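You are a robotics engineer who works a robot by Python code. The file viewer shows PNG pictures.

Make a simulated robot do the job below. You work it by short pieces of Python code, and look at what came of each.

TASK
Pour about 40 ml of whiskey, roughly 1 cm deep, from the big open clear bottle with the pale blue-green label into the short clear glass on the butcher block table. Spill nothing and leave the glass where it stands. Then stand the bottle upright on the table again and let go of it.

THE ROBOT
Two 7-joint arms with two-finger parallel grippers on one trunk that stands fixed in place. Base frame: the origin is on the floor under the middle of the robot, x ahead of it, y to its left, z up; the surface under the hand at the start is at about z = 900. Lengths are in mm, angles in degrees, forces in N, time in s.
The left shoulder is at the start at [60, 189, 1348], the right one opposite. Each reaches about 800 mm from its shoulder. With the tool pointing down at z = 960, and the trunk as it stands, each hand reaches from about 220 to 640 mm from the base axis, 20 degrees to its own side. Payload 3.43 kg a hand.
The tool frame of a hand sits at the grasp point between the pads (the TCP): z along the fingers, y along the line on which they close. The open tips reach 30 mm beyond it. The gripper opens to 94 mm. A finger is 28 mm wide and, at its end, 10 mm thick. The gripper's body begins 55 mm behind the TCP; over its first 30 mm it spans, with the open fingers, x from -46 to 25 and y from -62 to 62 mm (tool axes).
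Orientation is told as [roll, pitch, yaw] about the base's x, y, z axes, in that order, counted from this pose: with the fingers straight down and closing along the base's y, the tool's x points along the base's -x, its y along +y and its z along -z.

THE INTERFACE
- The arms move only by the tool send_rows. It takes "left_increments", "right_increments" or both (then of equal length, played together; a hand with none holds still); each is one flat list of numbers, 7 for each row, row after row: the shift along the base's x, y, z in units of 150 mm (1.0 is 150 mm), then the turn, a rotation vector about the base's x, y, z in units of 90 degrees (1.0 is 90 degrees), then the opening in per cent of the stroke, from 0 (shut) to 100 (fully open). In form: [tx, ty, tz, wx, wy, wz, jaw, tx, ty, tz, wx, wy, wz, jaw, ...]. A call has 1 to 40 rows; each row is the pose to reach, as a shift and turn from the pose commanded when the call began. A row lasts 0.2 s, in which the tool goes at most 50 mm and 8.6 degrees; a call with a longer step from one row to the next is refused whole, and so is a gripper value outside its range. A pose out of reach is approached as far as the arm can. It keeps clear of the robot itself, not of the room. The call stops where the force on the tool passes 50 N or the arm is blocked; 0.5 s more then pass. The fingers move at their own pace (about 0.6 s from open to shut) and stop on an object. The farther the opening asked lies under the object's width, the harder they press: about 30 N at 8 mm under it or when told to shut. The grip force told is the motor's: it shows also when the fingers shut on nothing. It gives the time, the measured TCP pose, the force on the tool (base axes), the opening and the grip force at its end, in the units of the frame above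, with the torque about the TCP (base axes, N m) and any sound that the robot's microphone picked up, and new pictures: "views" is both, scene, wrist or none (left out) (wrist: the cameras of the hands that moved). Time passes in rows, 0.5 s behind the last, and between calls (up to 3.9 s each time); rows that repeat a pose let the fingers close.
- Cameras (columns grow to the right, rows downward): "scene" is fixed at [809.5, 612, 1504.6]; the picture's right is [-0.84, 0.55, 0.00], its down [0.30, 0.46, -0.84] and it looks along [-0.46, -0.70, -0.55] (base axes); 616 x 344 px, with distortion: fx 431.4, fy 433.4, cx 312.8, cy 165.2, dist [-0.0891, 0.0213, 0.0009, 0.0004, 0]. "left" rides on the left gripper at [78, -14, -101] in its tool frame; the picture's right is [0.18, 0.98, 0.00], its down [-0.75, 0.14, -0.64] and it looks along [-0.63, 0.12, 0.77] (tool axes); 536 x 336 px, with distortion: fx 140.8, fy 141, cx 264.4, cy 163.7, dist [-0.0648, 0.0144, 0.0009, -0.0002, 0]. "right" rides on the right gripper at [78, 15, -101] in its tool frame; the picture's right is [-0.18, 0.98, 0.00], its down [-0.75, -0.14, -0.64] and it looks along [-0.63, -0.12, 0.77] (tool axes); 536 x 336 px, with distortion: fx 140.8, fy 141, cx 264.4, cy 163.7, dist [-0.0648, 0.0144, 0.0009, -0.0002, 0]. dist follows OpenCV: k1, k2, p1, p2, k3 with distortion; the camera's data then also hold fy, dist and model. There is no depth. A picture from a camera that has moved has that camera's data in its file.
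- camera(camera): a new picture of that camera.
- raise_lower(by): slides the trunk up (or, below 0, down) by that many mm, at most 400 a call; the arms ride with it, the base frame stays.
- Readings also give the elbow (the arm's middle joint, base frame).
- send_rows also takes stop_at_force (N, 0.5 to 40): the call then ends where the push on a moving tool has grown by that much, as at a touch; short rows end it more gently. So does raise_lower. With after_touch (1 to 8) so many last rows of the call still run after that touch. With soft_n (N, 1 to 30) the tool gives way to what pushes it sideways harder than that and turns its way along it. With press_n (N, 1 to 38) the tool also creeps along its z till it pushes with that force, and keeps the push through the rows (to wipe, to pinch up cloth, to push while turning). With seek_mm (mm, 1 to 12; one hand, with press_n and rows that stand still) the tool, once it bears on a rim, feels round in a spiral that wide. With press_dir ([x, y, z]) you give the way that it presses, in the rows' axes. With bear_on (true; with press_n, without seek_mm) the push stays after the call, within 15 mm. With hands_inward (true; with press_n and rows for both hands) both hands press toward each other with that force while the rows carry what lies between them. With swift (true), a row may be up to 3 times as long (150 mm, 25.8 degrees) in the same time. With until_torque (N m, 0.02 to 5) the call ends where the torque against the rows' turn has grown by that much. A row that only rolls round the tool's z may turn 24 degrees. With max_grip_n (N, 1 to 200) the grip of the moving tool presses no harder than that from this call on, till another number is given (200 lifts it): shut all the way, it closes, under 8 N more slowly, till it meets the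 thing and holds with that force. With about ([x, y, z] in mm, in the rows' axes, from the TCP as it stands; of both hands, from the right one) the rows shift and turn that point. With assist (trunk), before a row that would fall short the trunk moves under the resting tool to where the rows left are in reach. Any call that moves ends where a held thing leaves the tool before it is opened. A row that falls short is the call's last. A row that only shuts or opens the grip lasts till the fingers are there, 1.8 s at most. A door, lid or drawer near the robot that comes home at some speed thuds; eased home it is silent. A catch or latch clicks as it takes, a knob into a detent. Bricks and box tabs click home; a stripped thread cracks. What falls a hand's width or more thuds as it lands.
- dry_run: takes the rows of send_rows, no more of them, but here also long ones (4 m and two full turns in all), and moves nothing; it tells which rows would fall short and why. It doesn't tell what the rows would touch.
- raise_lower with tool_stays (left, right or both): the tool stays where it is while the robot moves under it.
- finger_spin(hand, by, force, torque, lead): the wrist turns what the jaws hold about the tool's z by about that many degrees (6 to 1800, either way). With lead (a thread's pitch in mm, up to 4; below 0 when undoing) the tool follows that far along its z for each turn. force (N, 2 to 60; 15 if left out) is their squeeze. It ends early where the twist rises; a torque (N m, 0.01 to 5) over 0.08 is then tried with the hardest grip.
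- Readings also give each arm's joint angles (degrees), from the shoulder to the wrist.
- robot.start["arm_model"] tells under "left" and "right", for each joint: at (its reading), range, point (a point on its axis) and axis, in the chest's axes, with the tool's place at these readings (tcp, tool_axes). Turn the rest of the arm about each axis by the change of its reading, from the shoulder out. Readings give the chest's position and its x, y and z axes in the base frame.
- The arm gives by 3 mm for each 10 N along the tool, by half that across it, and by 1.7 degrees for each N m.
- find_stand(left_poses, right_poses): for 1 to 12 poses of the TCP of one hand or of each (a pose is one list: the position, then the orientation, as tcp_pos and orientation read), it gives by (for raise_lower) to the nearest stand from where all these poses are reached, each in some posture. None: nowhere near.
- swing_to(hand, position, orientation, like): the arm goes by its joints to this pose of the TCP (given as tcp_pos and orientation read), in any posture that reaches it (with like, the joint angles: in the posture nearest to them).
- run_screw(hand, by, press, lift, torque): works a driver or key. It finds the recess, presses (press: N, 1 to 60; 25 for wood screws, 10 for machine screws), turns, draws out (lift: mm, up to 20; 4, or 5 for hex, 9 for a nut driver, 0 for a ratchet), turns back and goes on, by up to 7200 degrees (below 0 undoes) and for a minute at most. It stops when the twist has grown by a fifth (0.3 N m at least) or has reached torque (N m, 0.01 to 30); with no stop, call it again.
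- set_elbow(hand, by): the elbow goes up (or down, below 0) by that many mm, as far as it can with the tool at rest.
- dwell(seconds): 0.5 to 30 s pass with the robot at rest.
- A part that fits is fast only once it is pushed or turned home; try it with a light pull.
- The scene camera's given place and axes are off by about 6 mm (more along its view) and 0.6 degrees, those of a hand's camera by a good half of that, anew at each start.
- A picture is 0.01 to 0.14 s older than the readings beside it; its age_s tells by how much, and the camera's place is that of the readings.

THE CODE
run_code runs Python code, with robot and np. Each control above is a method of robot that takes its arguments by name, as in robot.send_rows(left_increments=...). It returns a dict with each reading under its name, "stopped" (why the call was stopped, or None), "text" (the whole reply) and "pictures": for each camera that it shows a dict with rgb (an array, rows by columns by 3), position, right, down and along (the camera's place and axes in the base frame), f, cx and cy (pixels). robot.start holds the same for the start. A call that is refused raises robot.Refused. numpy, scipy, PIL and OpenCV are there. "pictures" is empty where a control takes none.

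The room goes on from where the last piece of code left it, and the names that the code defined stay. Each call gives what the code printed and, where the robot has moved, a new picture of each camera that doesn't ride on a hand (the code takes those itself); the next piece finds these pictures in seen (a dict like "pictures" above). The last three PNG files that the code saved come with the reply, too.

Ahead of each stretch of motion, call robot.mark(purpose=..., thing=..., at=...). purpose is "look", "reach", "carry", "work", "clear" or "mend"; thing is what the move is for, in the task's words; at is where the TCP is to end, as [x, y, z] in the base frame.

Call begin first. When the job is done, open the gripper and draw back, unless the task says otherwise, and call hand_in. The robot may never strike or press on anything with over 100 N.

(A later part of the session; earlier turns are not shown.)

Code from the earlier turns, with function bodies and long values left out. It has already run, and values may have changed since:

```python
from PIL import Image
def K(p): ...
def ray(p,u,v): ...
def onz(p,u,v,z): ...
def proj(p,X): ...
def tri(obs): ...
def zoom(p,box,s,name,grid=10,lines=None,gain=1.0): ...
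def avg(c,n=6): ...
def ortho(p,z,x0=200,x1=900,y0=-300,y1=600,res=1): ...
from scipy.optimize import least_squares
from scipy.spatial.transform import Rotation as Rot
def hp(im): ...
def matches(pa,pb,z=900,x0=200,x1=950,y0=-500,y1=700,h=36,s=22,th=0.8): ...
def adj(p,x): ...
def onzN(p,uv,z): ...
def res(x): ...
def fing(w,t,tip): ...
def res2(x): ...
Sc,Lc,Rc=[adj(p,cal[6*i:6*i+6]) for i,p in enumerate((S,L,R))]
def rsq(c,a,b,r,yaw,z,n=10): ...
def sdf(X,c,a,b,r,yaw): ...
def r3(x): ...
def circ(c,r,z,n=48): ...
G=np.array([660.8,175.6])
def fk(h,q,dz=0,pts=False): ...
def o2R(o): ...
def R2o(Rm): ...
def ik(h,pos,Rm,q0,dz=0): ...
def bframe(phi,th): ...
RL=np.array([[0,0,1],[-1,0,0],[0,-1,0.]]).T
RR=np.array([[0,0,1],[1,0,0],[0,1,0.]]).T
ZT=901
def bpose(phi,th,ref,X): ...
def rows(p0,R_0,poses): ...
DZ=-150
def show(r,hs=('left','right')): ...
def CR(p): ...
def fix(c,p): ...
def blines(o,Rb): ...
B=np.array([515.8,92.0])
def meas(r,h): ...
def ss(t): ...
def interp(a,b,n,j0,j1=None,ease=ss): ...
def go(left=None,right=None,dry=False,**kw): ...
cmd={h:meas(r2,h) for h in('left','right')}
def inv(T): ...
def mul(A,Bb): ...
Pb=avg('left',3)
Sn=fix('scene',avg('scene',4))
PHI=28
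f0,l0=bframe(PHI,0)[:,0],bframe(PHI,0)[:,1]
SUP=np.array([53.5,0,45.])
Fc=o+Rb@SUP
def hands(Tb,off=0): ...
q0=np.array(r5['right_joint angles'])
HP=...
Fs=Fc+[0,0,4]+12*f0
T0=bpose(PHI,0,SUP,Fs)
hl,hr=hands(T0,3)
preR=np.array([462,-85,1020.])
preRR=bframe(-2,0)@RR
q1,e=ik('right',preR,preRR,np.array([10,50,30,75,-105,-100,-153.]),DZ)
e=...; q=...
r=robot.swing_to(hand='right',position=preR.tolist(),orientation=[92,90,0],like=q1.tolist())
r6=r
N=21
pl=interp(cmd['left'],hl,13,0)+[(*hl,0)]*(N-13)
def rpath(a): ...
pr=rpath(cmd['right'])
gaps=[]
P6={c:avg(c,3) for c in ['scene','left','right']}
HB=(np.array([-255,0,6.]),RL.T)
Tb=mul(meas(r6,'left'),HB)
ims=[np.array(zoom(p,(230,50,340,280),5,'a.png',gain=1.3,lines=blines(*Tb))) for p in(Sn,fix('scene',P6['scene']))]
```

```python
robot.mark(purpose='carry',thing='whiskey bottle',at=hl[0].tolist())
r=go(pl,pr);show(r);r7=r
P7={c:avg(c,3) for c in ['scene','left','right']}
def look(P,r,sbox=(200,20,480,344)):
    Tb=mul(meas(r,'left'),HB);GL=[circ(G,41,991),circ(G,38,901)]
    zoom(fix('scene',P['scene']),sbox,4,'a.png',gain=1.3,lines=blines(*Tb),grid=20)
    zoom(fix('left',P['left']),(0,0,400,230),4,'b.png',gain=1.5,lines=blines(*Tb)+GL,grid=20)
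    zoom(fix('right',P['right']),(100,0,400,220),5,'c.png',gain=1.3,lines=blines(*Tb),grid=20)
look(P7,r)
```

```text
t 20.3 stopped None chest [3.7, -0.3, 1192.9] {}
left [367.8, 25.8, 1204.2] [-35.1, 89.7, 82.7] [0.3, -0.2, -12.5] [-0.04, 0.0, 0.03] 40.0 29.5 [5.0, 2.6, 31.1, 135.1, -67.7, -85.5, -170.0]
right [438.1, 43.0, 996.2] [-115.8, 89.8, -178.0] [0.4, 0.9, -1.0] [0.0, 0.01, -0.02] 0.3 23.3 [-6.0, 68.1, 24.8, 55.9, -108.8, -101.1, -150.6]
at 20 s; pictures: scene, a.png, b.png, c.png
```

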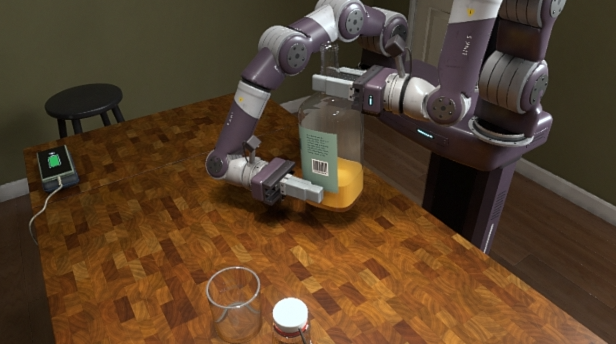

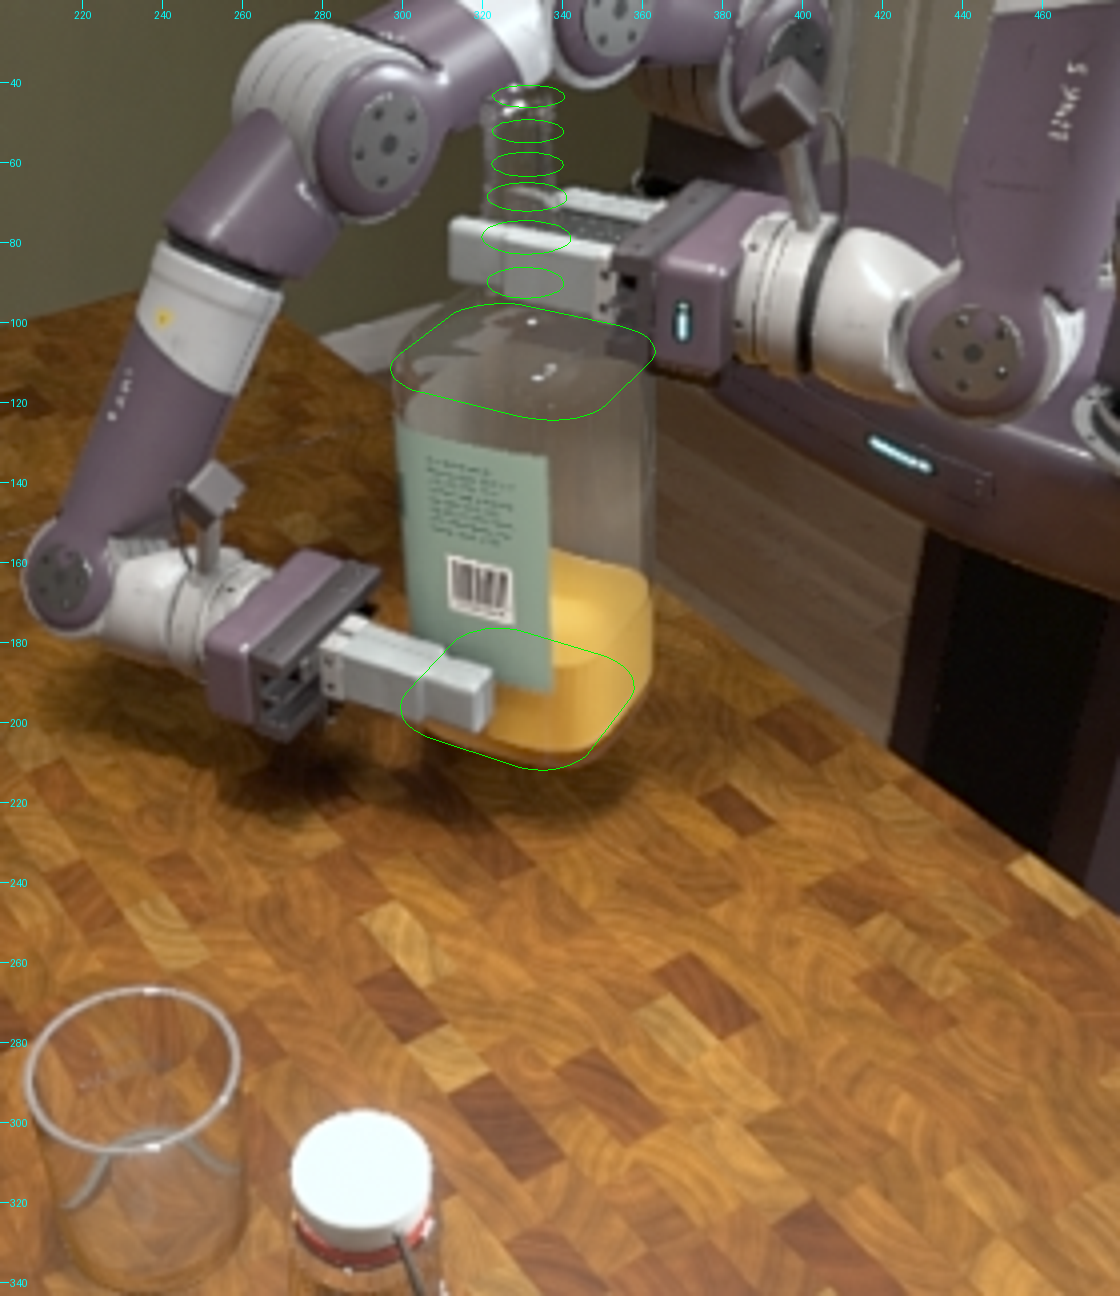

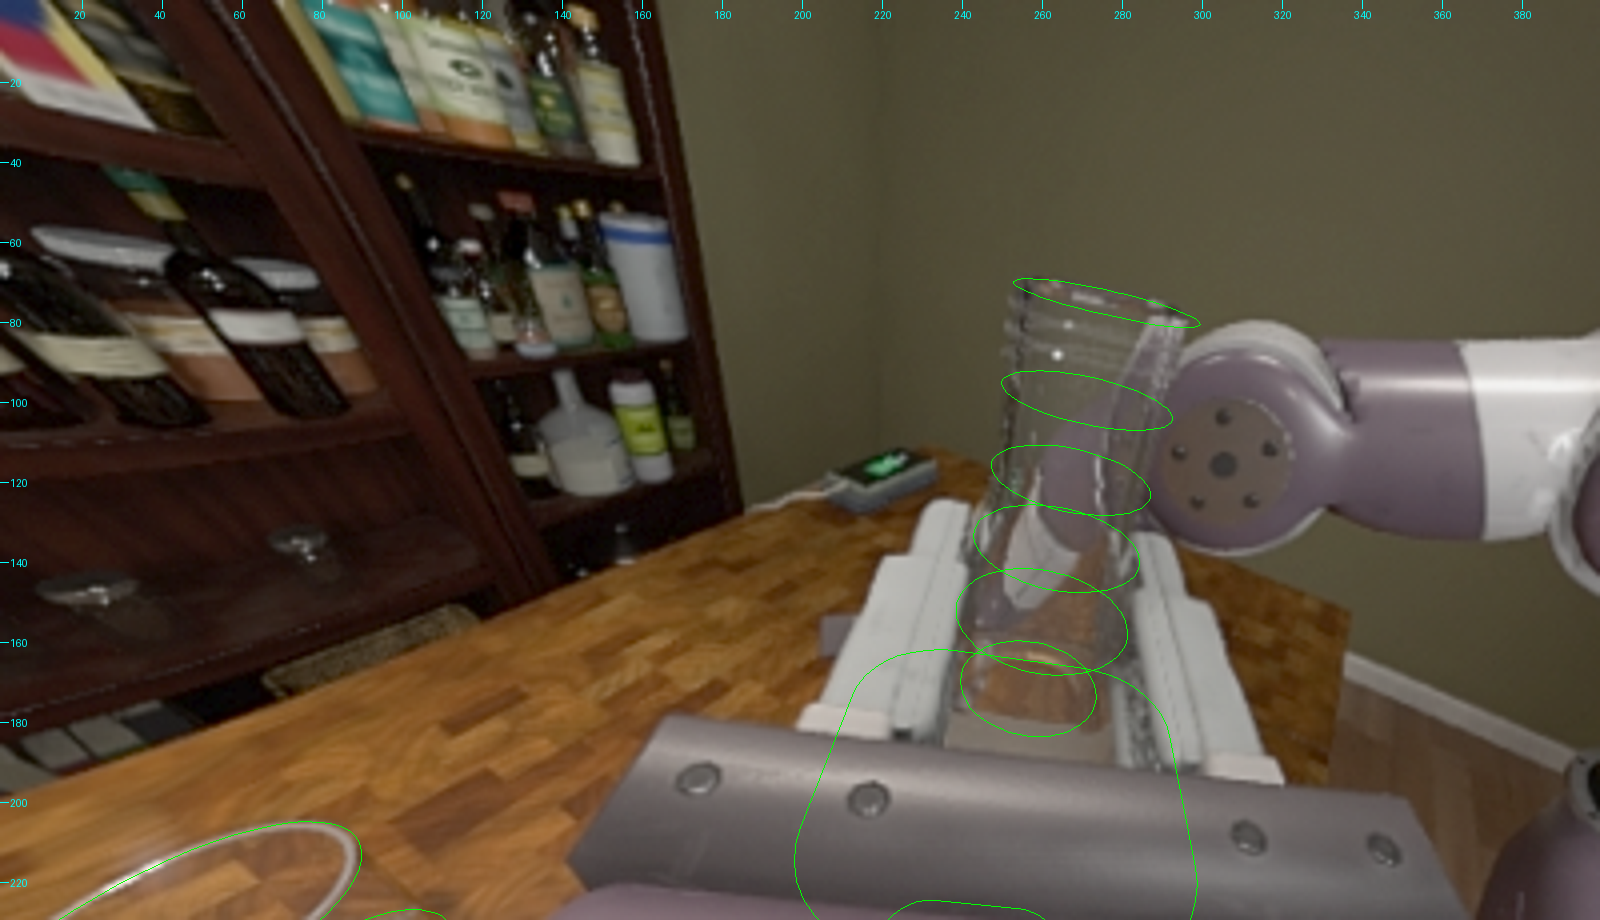

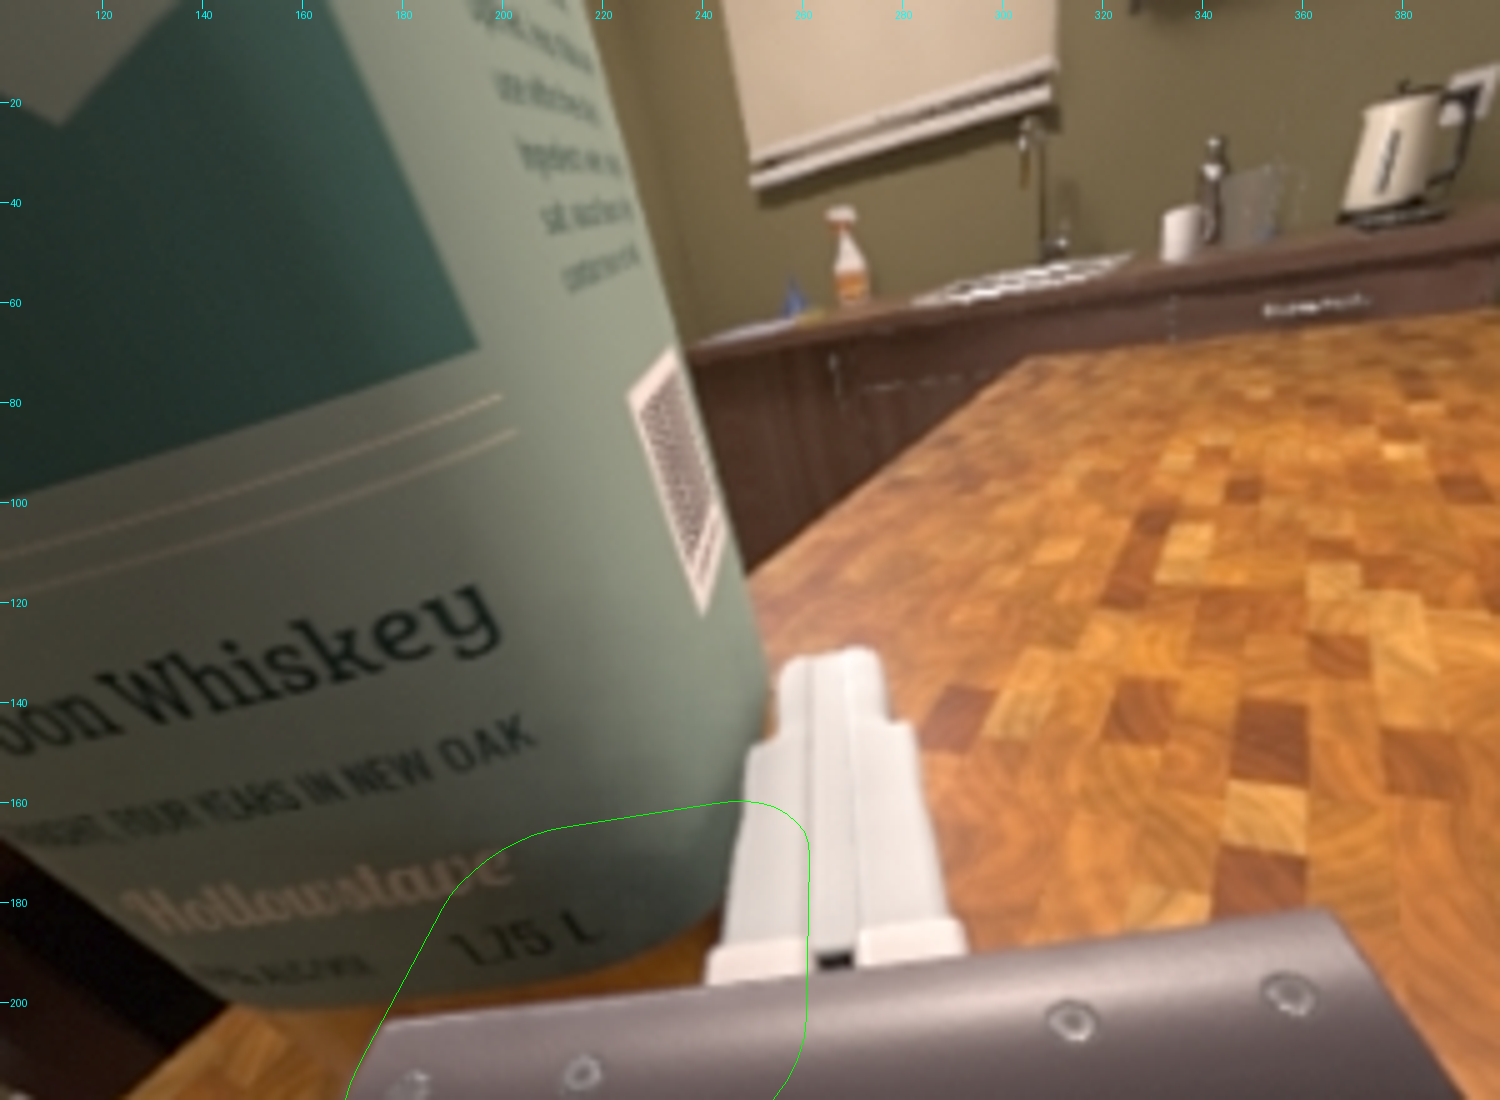

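```python
Tb0=(np.r_[515.3,91.6,ZT],bframe(28,0))
def onface(p,uv,Tb,f=53.5):
    d=Tb[1].T@ray(p,*uv);o=Tb[1].T@(p['position']-Tb[0]);return o+d*(f-o[0])/d[0]
FE=np.array([onface(Sc,uv,Tb0) for uv in [(260.3,224.5),(278,231.3),(279.3,245.3),(262,238)]]);print(FE)
# dense points of the label face for the scene camera
ll,aa_=np.meshgrid(np.arange(-27,30,1.),np.arange(25,165,1.));DP=np.c_[np.full(ll.size,53.5),ll.ravel(),aa_.ravel()]
from scipy.ndimage import map_coordinates,gaussian_filter
def samp(p,Tb,sg=0.8):
    uv=proj(p,DP@Tb[1].T+Tb[0]);v=map_coordinates(gaussian_filter(p['rgb'][:,:,2].astype(float),sg),[uv[:,1],uv[:,0]],order=1);return (v-v.mean())/v.std()
def fitb(P,r,ruv,muv,x0=np.zeros(6)):
    Tl=meas(r,'left');ps,pl_,pr_=[fix(c,P[c]) for c in('scene','left','right')]
    def T(x):
        Rm=RL.T@Rot.from_rotvec(np.radians(x[3:])).as_matrix();return (np.array([0,0,6])+x[:3]-Rm@[0,0,255],Rm)
    x=x0
    for sg in(2.5,0.8):
        ref=samp(Sc,Tb0,sg)
        def f(x):
            Tb=mul(Tl,T(x))
            return np.r_[(samp(ps,Tb,sg)-ref)*0.5,(proj(pr_,FE@Tb[1].T+Tb[0])-ruv).ravel()/1.5,(proj(pl_,Tb[1]@[0,0,321.7]+Tb[0])[0]-muv)/1,x[1]/.3,x[2]/3]
        s=least_squares(f,x,diff_step=None,x_scale=1,method='lm');x=s.x
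    print('fit',x,s.fun[-12:]);return T(x)
ruv=np.array([(224.6,78.6),(234.4,68),(243.6,101),(240,123)])
HB=fitb(P7,r7,ruv,[274,74.5],np.array([0,0,0,1,1,0.]));print(HB)
Tb=mul(meas(r7,'left'),HB);print('right TCP in bottle',mul(inv(Tb),meas(r7,'right')))
look(P7,r7)
```

```text
[[ 53.5  -18.12 116.15]
 [ 53.5   17.35 116.06]
 [ 53.5   18.11  84.64]
 [ 53.5  -17.25  85.71]]
fit [ -2.45  -0.19   8.99  16.94   2.26 -24.05] [-6.23  4.84  2.49 -4.68  4.09 -3.47 -4.72 -2.19  0.58  1.27 -0.63  3.  ]
(array([-246.35,   -6.04,  -59.19]), array([[-0.1 ,  0.27,  0.96],
       [-0.91, -0.41,  0.02],
       [ 0.4 , -0.87,  0.29]]))
right TCP in bottle (array([ 84.98, -31.28,  57.68]), array([[-0.09,  0.91, -0.4 ],
       [ 0.28,  0.41,  0.87],
       [ 0.96, -0.03, -0.29]]))
at 20 s; pictures: a.png, b.png, c.png
```

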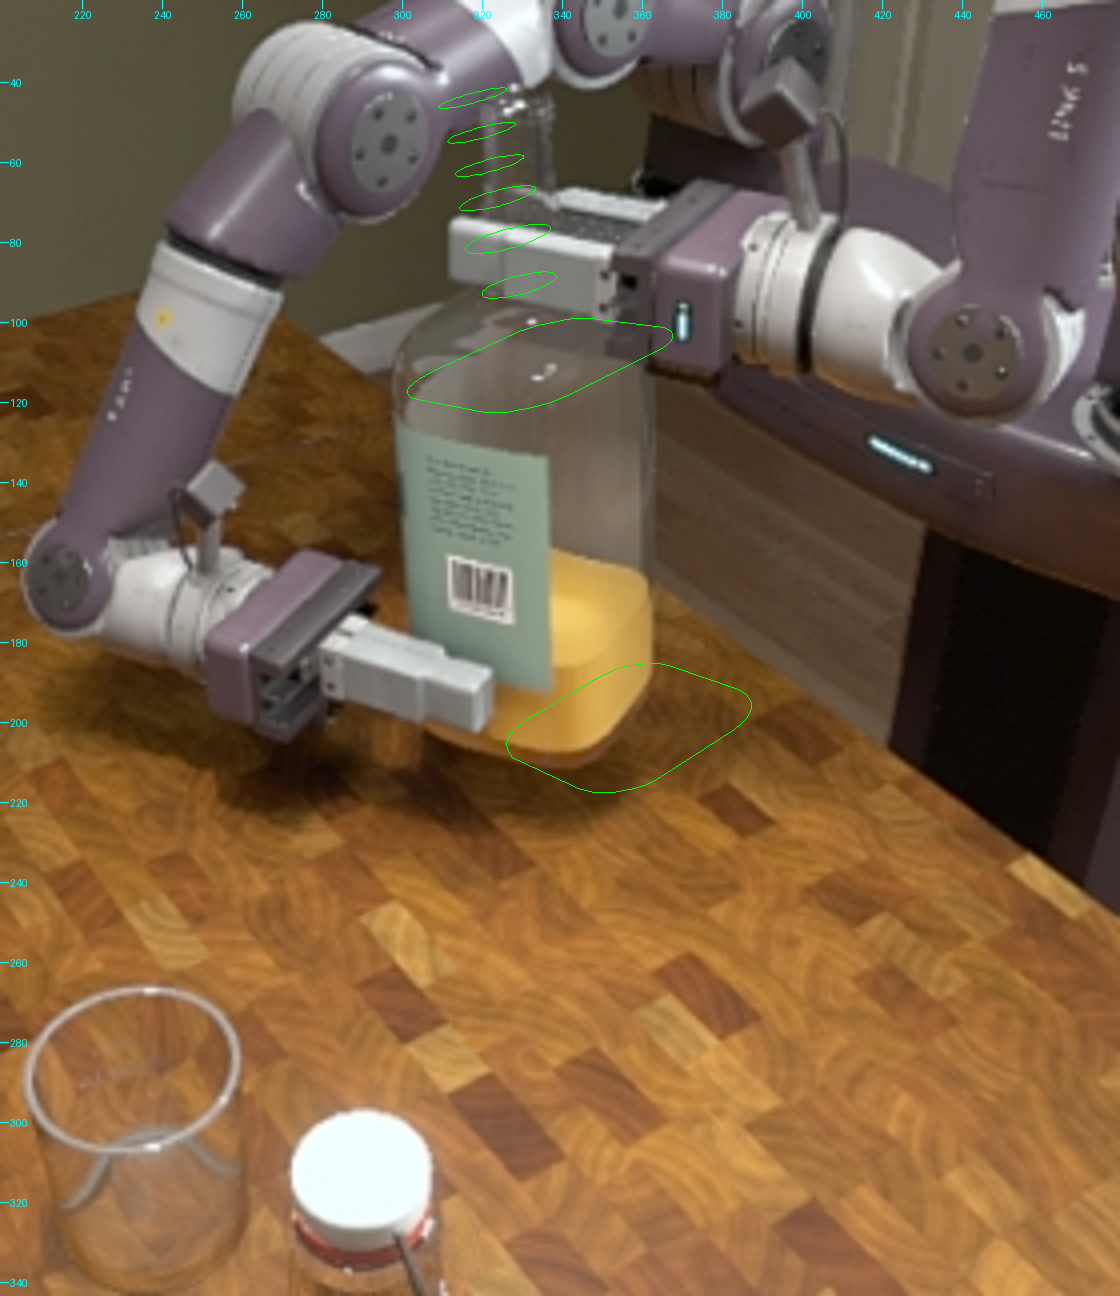

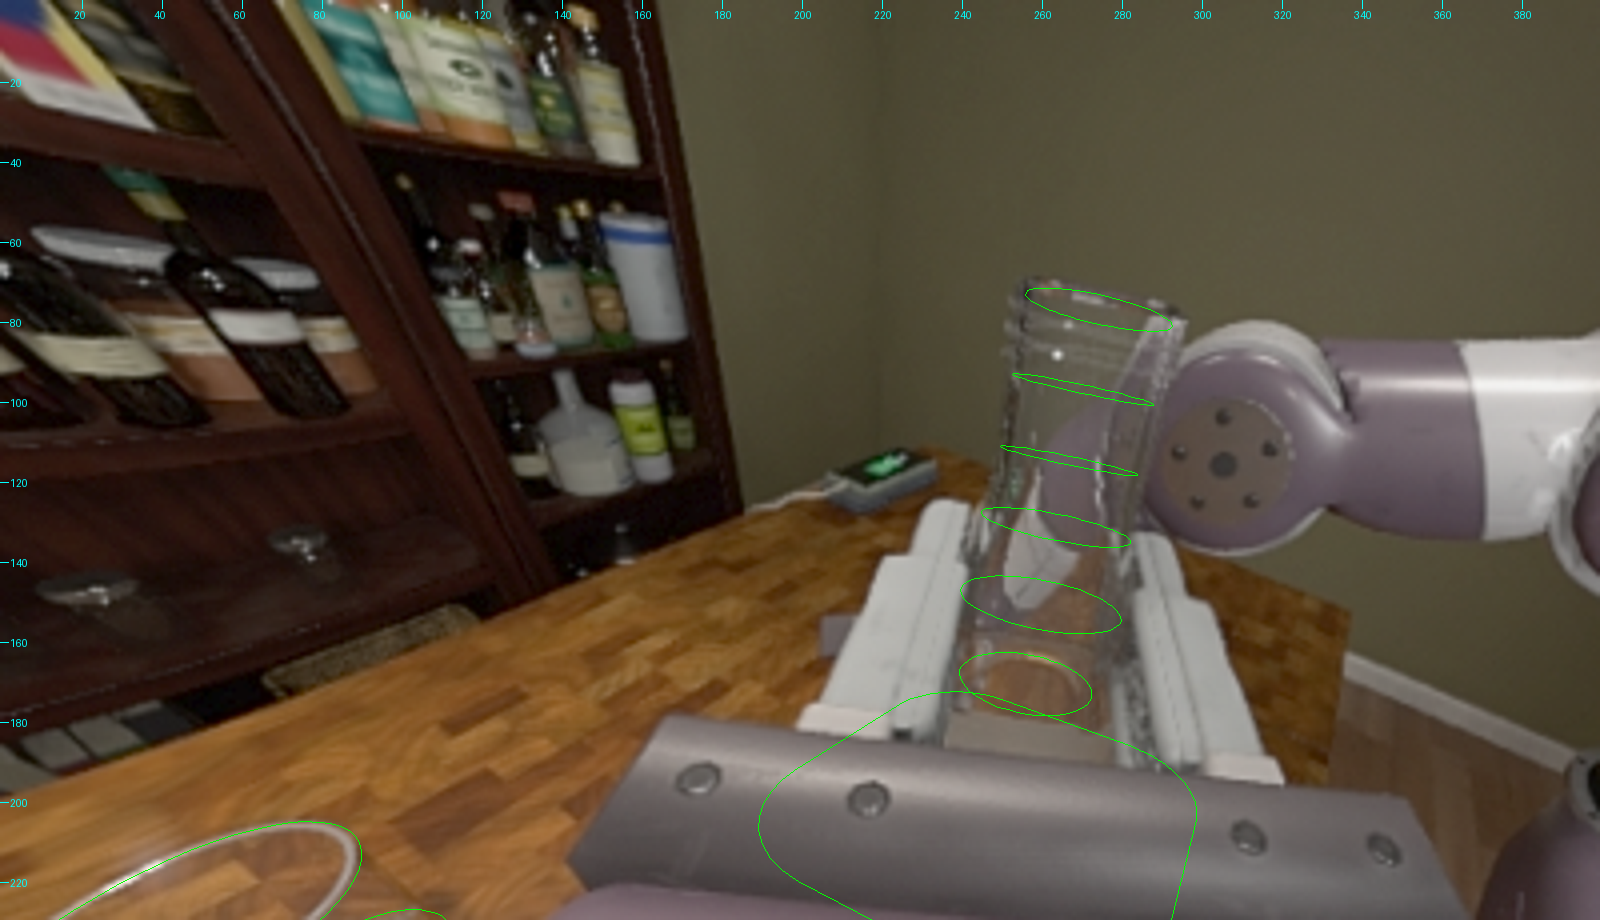

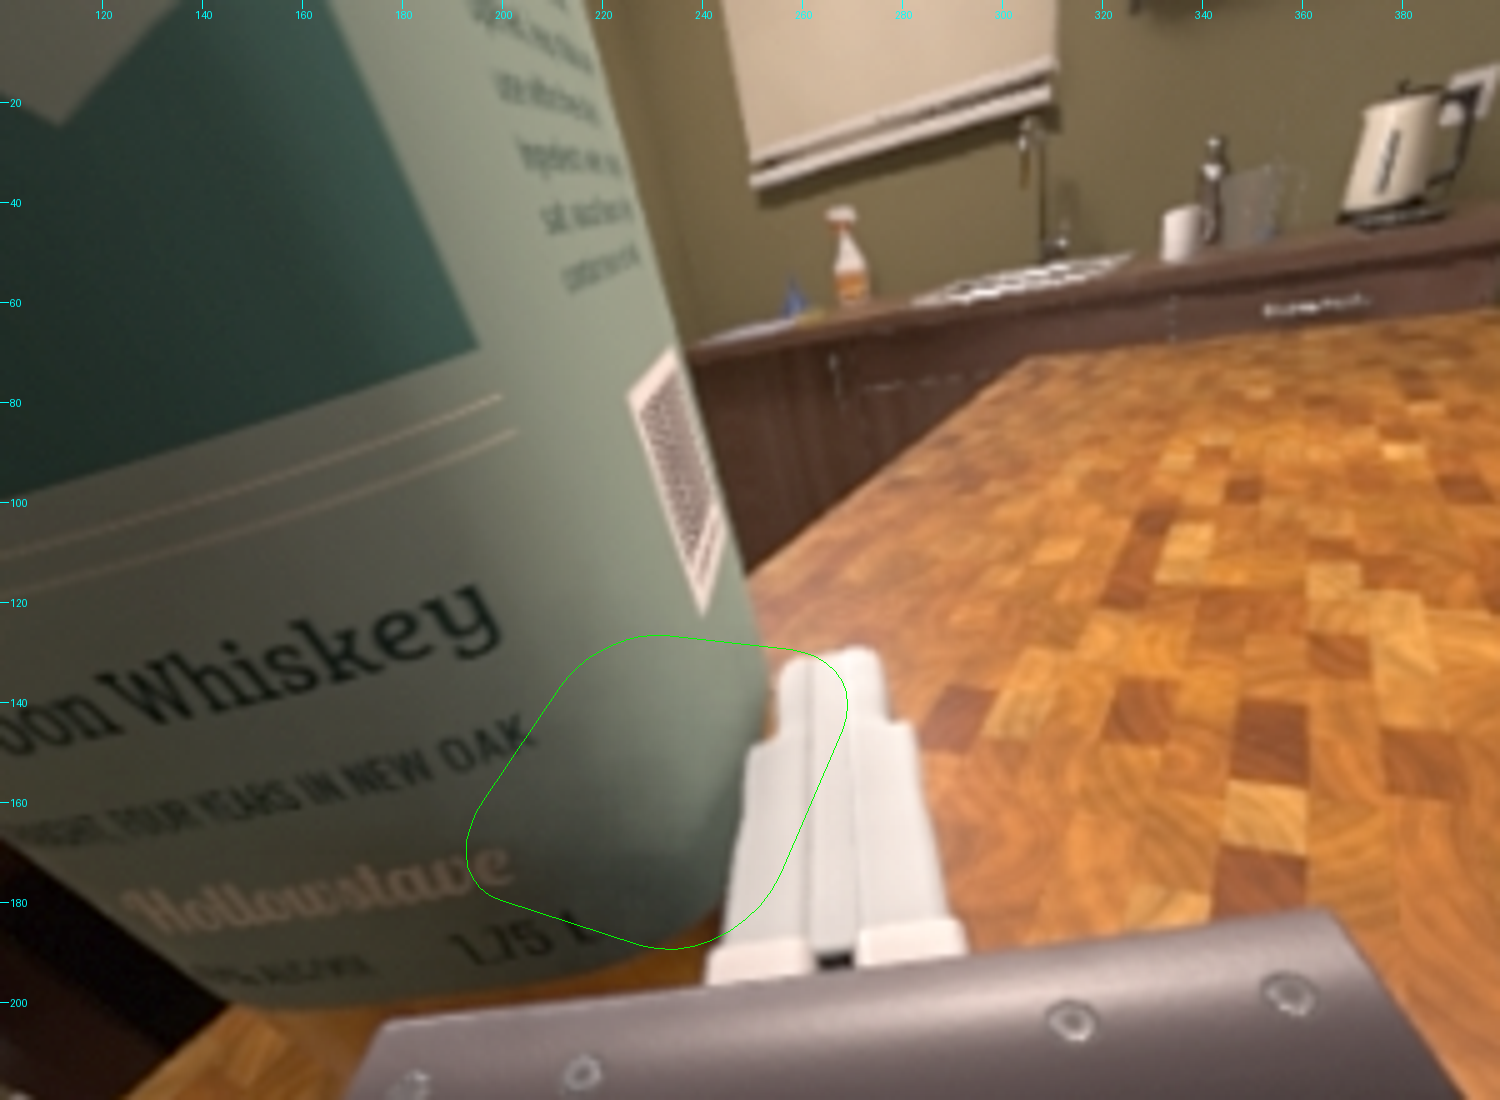

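```python
FE2=np.array([onface(Sc,uv,Tb0,51) for uv in [(287,204.8),(289.3,262.7)]]);print(FE2)
def fitb(P,r,ruv,muv,suv=None,spts=None):
    Tl=meas(r,'left');ps,pl_,pr_=[fix(c,P[c]) for c in('scene','left','right')]
    def T(x):
        Rm=RL.T@Rot.from_rotvec(np.radians(x[3:])).as_matrix();return (np.array([0,0,6])+x[:3]-Rm@[0,0,255],Rm)
    def f(x):
        Tb=mul(Tl,T(x))
        o=np.r_[(proj(pr_,FE@Tb[1].T+Tb[0])-ruv).ravel()/1.5,(proj(pl_,Tb[1]@[0,0,321.7]+Tb[0])[0]-muv)/1,x[1]/.3,x[2]/3,x[3:]/4]
        if suv is not None:o=np.r_[o,(proj(ps,spts@Tb[1].T+Tb[0])-suv).ravel()/.5]
        return o
    s=least_squares(f,np.zeros(6));print('fit',s.x,s.fun);return T(s.x)
HB=fitb(P7,r7,ruv,[274,74.5],np.array([(311.3,157.8),(327,162),(327.3,175.3),(311.7,170.8),(336,133.3),(336.8,192),(329.3,43)]),np.vstack([FE,FE2,[0,0,321.7]]))
Tb=mul(meas(r7,'left'),HB);print('right TCP in bottle',mul(inv(Tb),meas(r7,'right')))
pr_=fix('right',P7['right'])
for uv in [(218,3),(236,68),(249,116),(252,130)]:
    d=Tb[1].T@ray(pr_,*uv);o=Tb[1].T@(pr_['position']-Tb[0]);print(o+d*(26-o[1])/d[1])
look(P7,r7)
```

```text
[[ 51.    36.05 177.37]
 [ 51.    35.    48.89]]
fit [-1.01 -0.25  2.03  2.65 -0.15 -0.28] [-1.45 -1.55 -1.35 -0.49  0.06  2.95 -1.16 -0.95  1.96 -0.97 -0.82  0.68
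  0.66 -0.04 -0.07 -1.63 -0.26  0.23 -0.39  1.27  1.6  -0.13  1.13  0.32
  0.93  0.02  2.13 -0.61  0.11]
right TCP in bottle (array([ 68.88, -19.67,  48.4 ]), array([[ 0.01,  1.  , -0.  ],
       [ 0.05,  0.  ,  1.  ],
       [ 1.  , -0.01, -0.05]]))
[ 54.65  26.   153.43]
[ 54.54  26.   114.1 ]
[54.13 26.   70.35]
[53.11 26.   53.93]
at 20 s; pictures: a.png, b.png, c.png
```

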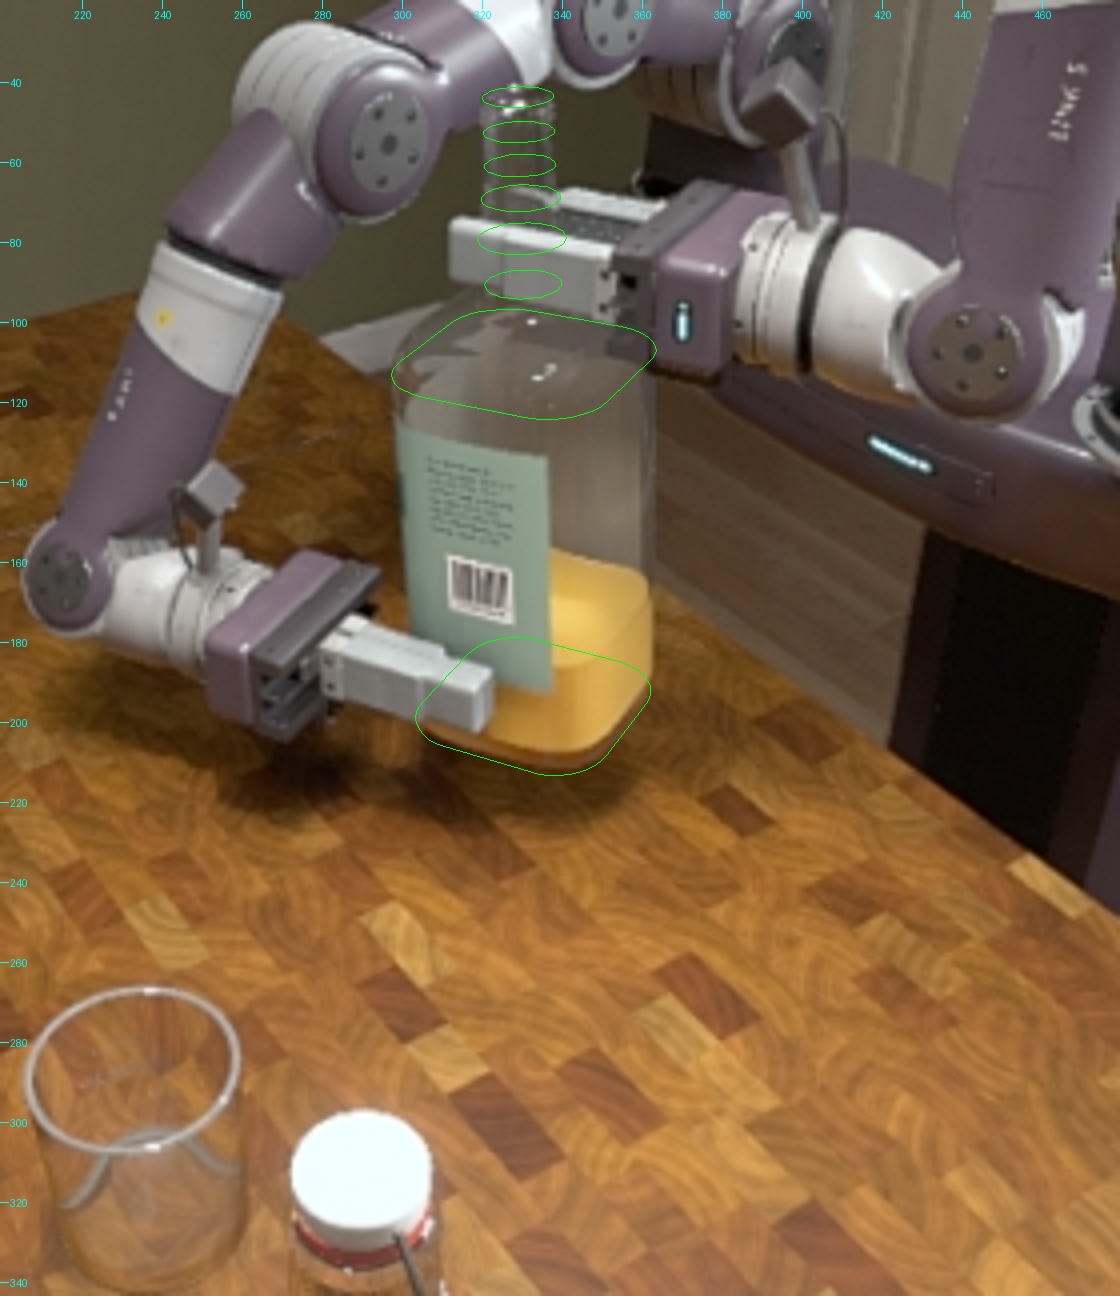

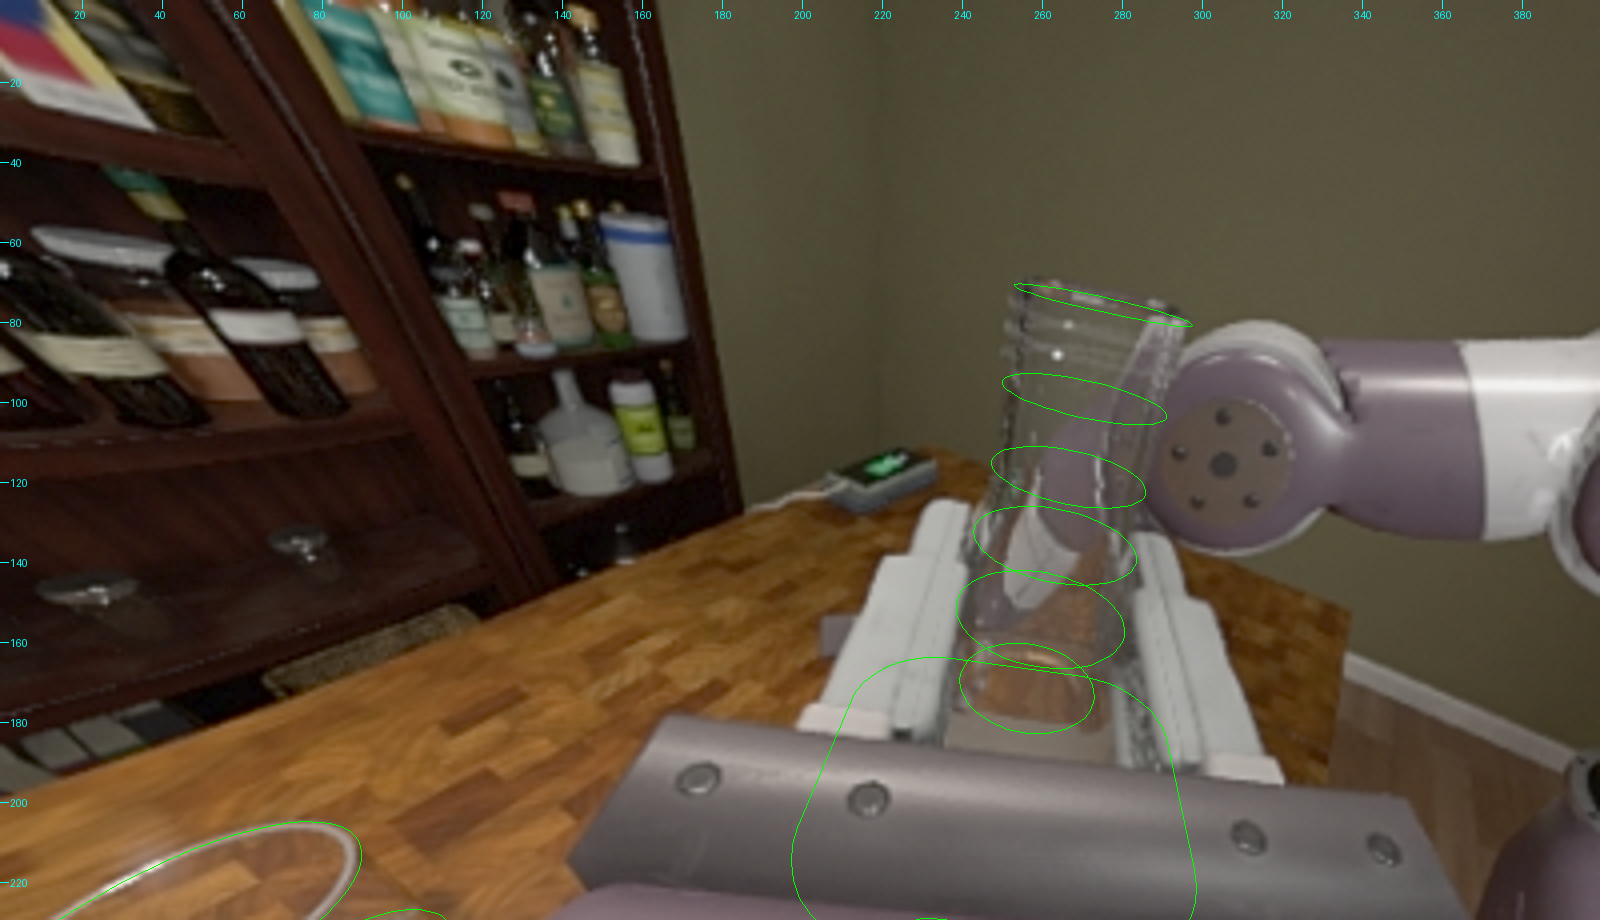

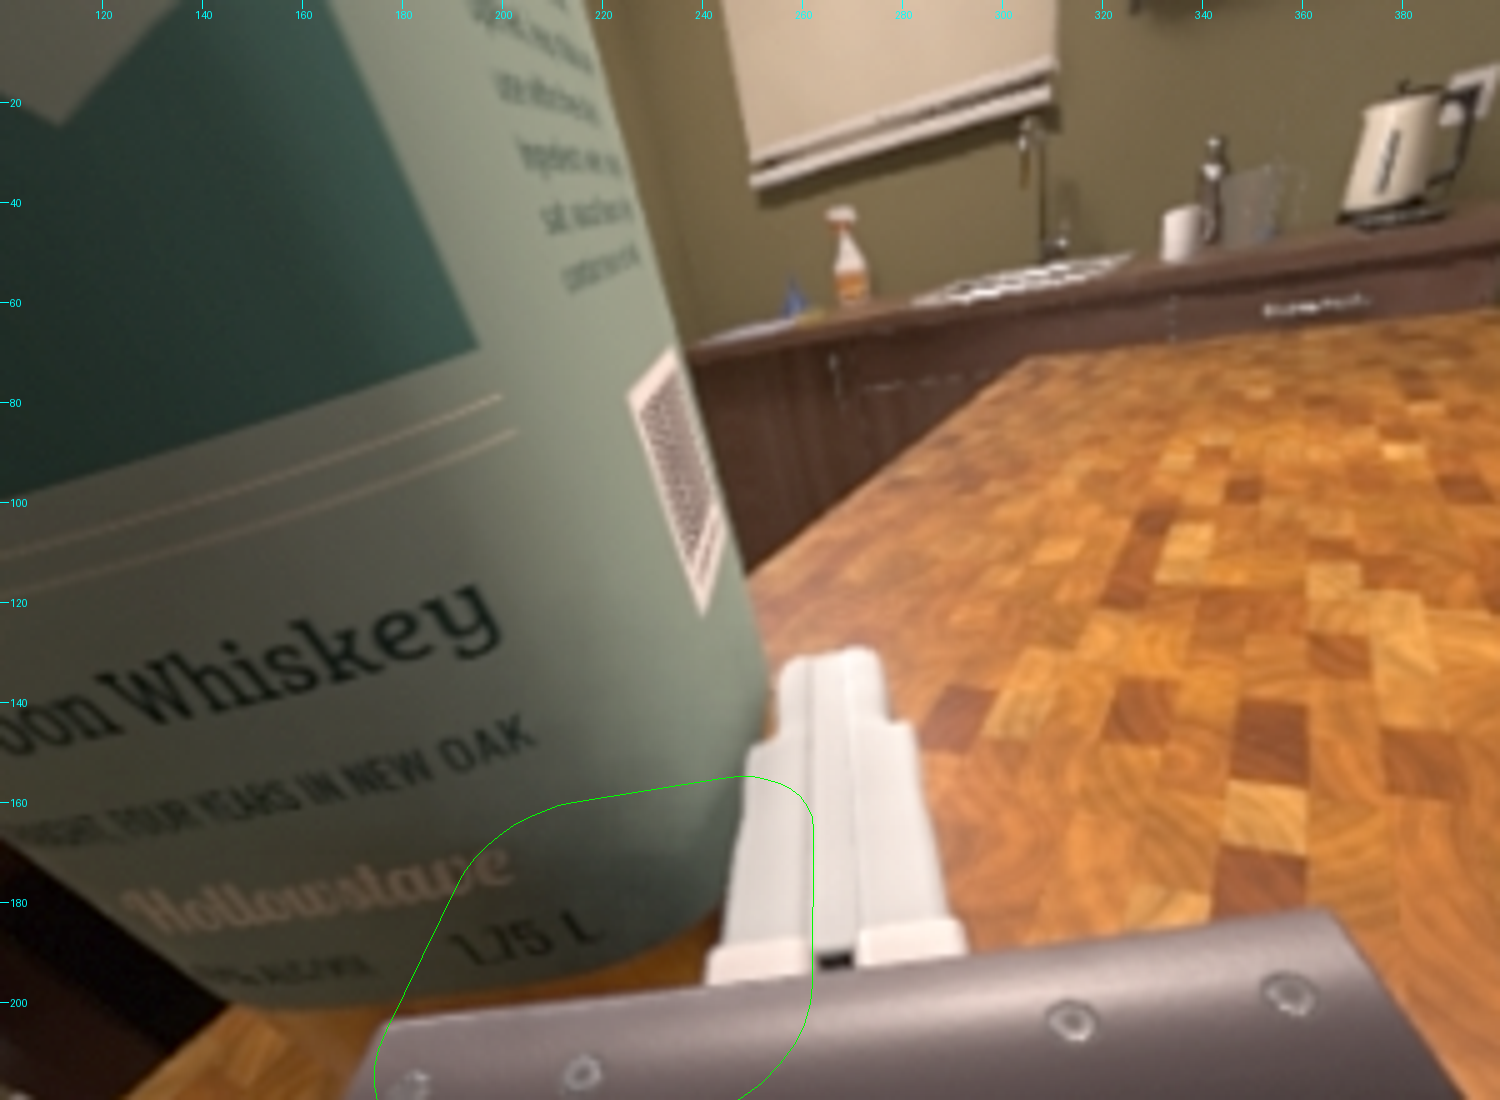

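```python
def hands(Tb,off=2,lo=-6):
    o,Rb=Tb;return (o+Rb@[0,6,255],Rb@RL),(o+Rb@[53.5+15+off,lo,45],Rb@RR)
st=dict(th=0.,F=Fs.copy(),off=3.,lo=-14.)
def tilt(th,F,n,off=None,lo=None,nadj=None,ease=ss,dry=False,**kw):
    off=st['off'] if off is None else off;lo=st['lo'] if lo is None else lo;nadj=nadj or n
    pl=[];pr=[]
    for i in range(1,n+1):
        s=ease(i/n);a=min(1,i/nadj)
        a_,b_=hands(bpose(PHI,st['th']+(th-st['th'])*s,SUP,st['F']+(F-st['F'])*s),st['off']+(off-st['off'])*a,st['lo']+(lo-st['lo'])*a)
        pl.append((*a_,0));pr.append((*b_,0))
    r=go(pl,pr,dry=dry,**kw)
    if not dry: st.update(th=th,F=np.array(F),off=off,lo=lo)
    return r
d=tilt(25,Fc+[0,0,4]+6*f0,12,off=2,lo=-6,nadj=3,dry=True)['text'];print(d)
if 'every row' in d:
    robot.mark(purpose='work',thing='whiskey bottle',at=hands(bpose(PHI,93.5,SUP,Fc))[0][0].tolist())
    r=tilt(25,Fc+[0,0,4]+6*f0,12,off=2,lo=-6,nadj=3);show(r);r8=r
    def loads(r):
        Rb=bframe(PHI,st['th'])
        for h in('left','right'):
            m=meas(r,h)
            print(h,'F(f,l,a)',Rb.T@r[h+'_force'],'T',Rb.T@r[h+'_torque'],'err',Rb.T@(m[0]-cmd[h][0]),Rb.T@np.degrees(Rot.from_matrix(m[1]@cmd[h][1].T).as_rotvec()))
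    loads(r)
    P8={c:avg(c,3) for c in ['scene','left','right']};look(P8,r)
```

```text
every row is in reach
t 23.0 stopped None chest [4.1, -0.2, 1192.9] {}
left [445.3, 66.8, 1205.3] [89.5, 65.3, -152.5] [-4.0, -1.0, -10.8] [0.19, 0.19, -0.08] 40.0 29.3 [11.6, 14.7, 23.6, 121.5, -74.8, -84.3, -136.0]
right [429.4, 45.4, 988.0] [-89.7, 65.0, -152.0] [4.7, 0.3, -1.7] [0.01, -0.08, 0.05] 0.3 23.1 [-6.5, 68.5, 23.7, 59.3, -109.0, -99.8, -128.4]
left F(f,l,a) [  0.94   0.99 -11.48] T [0.27 0.08 0.04] err [ 1.71 -0.89 -2.58] [ 0.21 -0.3   0.05]
right F(f,l,a) [ 4.61 -1.94  0.27] T [-0.05 -0.08  0.03] err [ 1.22 -0.32  0.3 ] [ 0.  -0.  -0.3]
at 23 s; pictures: scene, a.png, b.png, c.png
```

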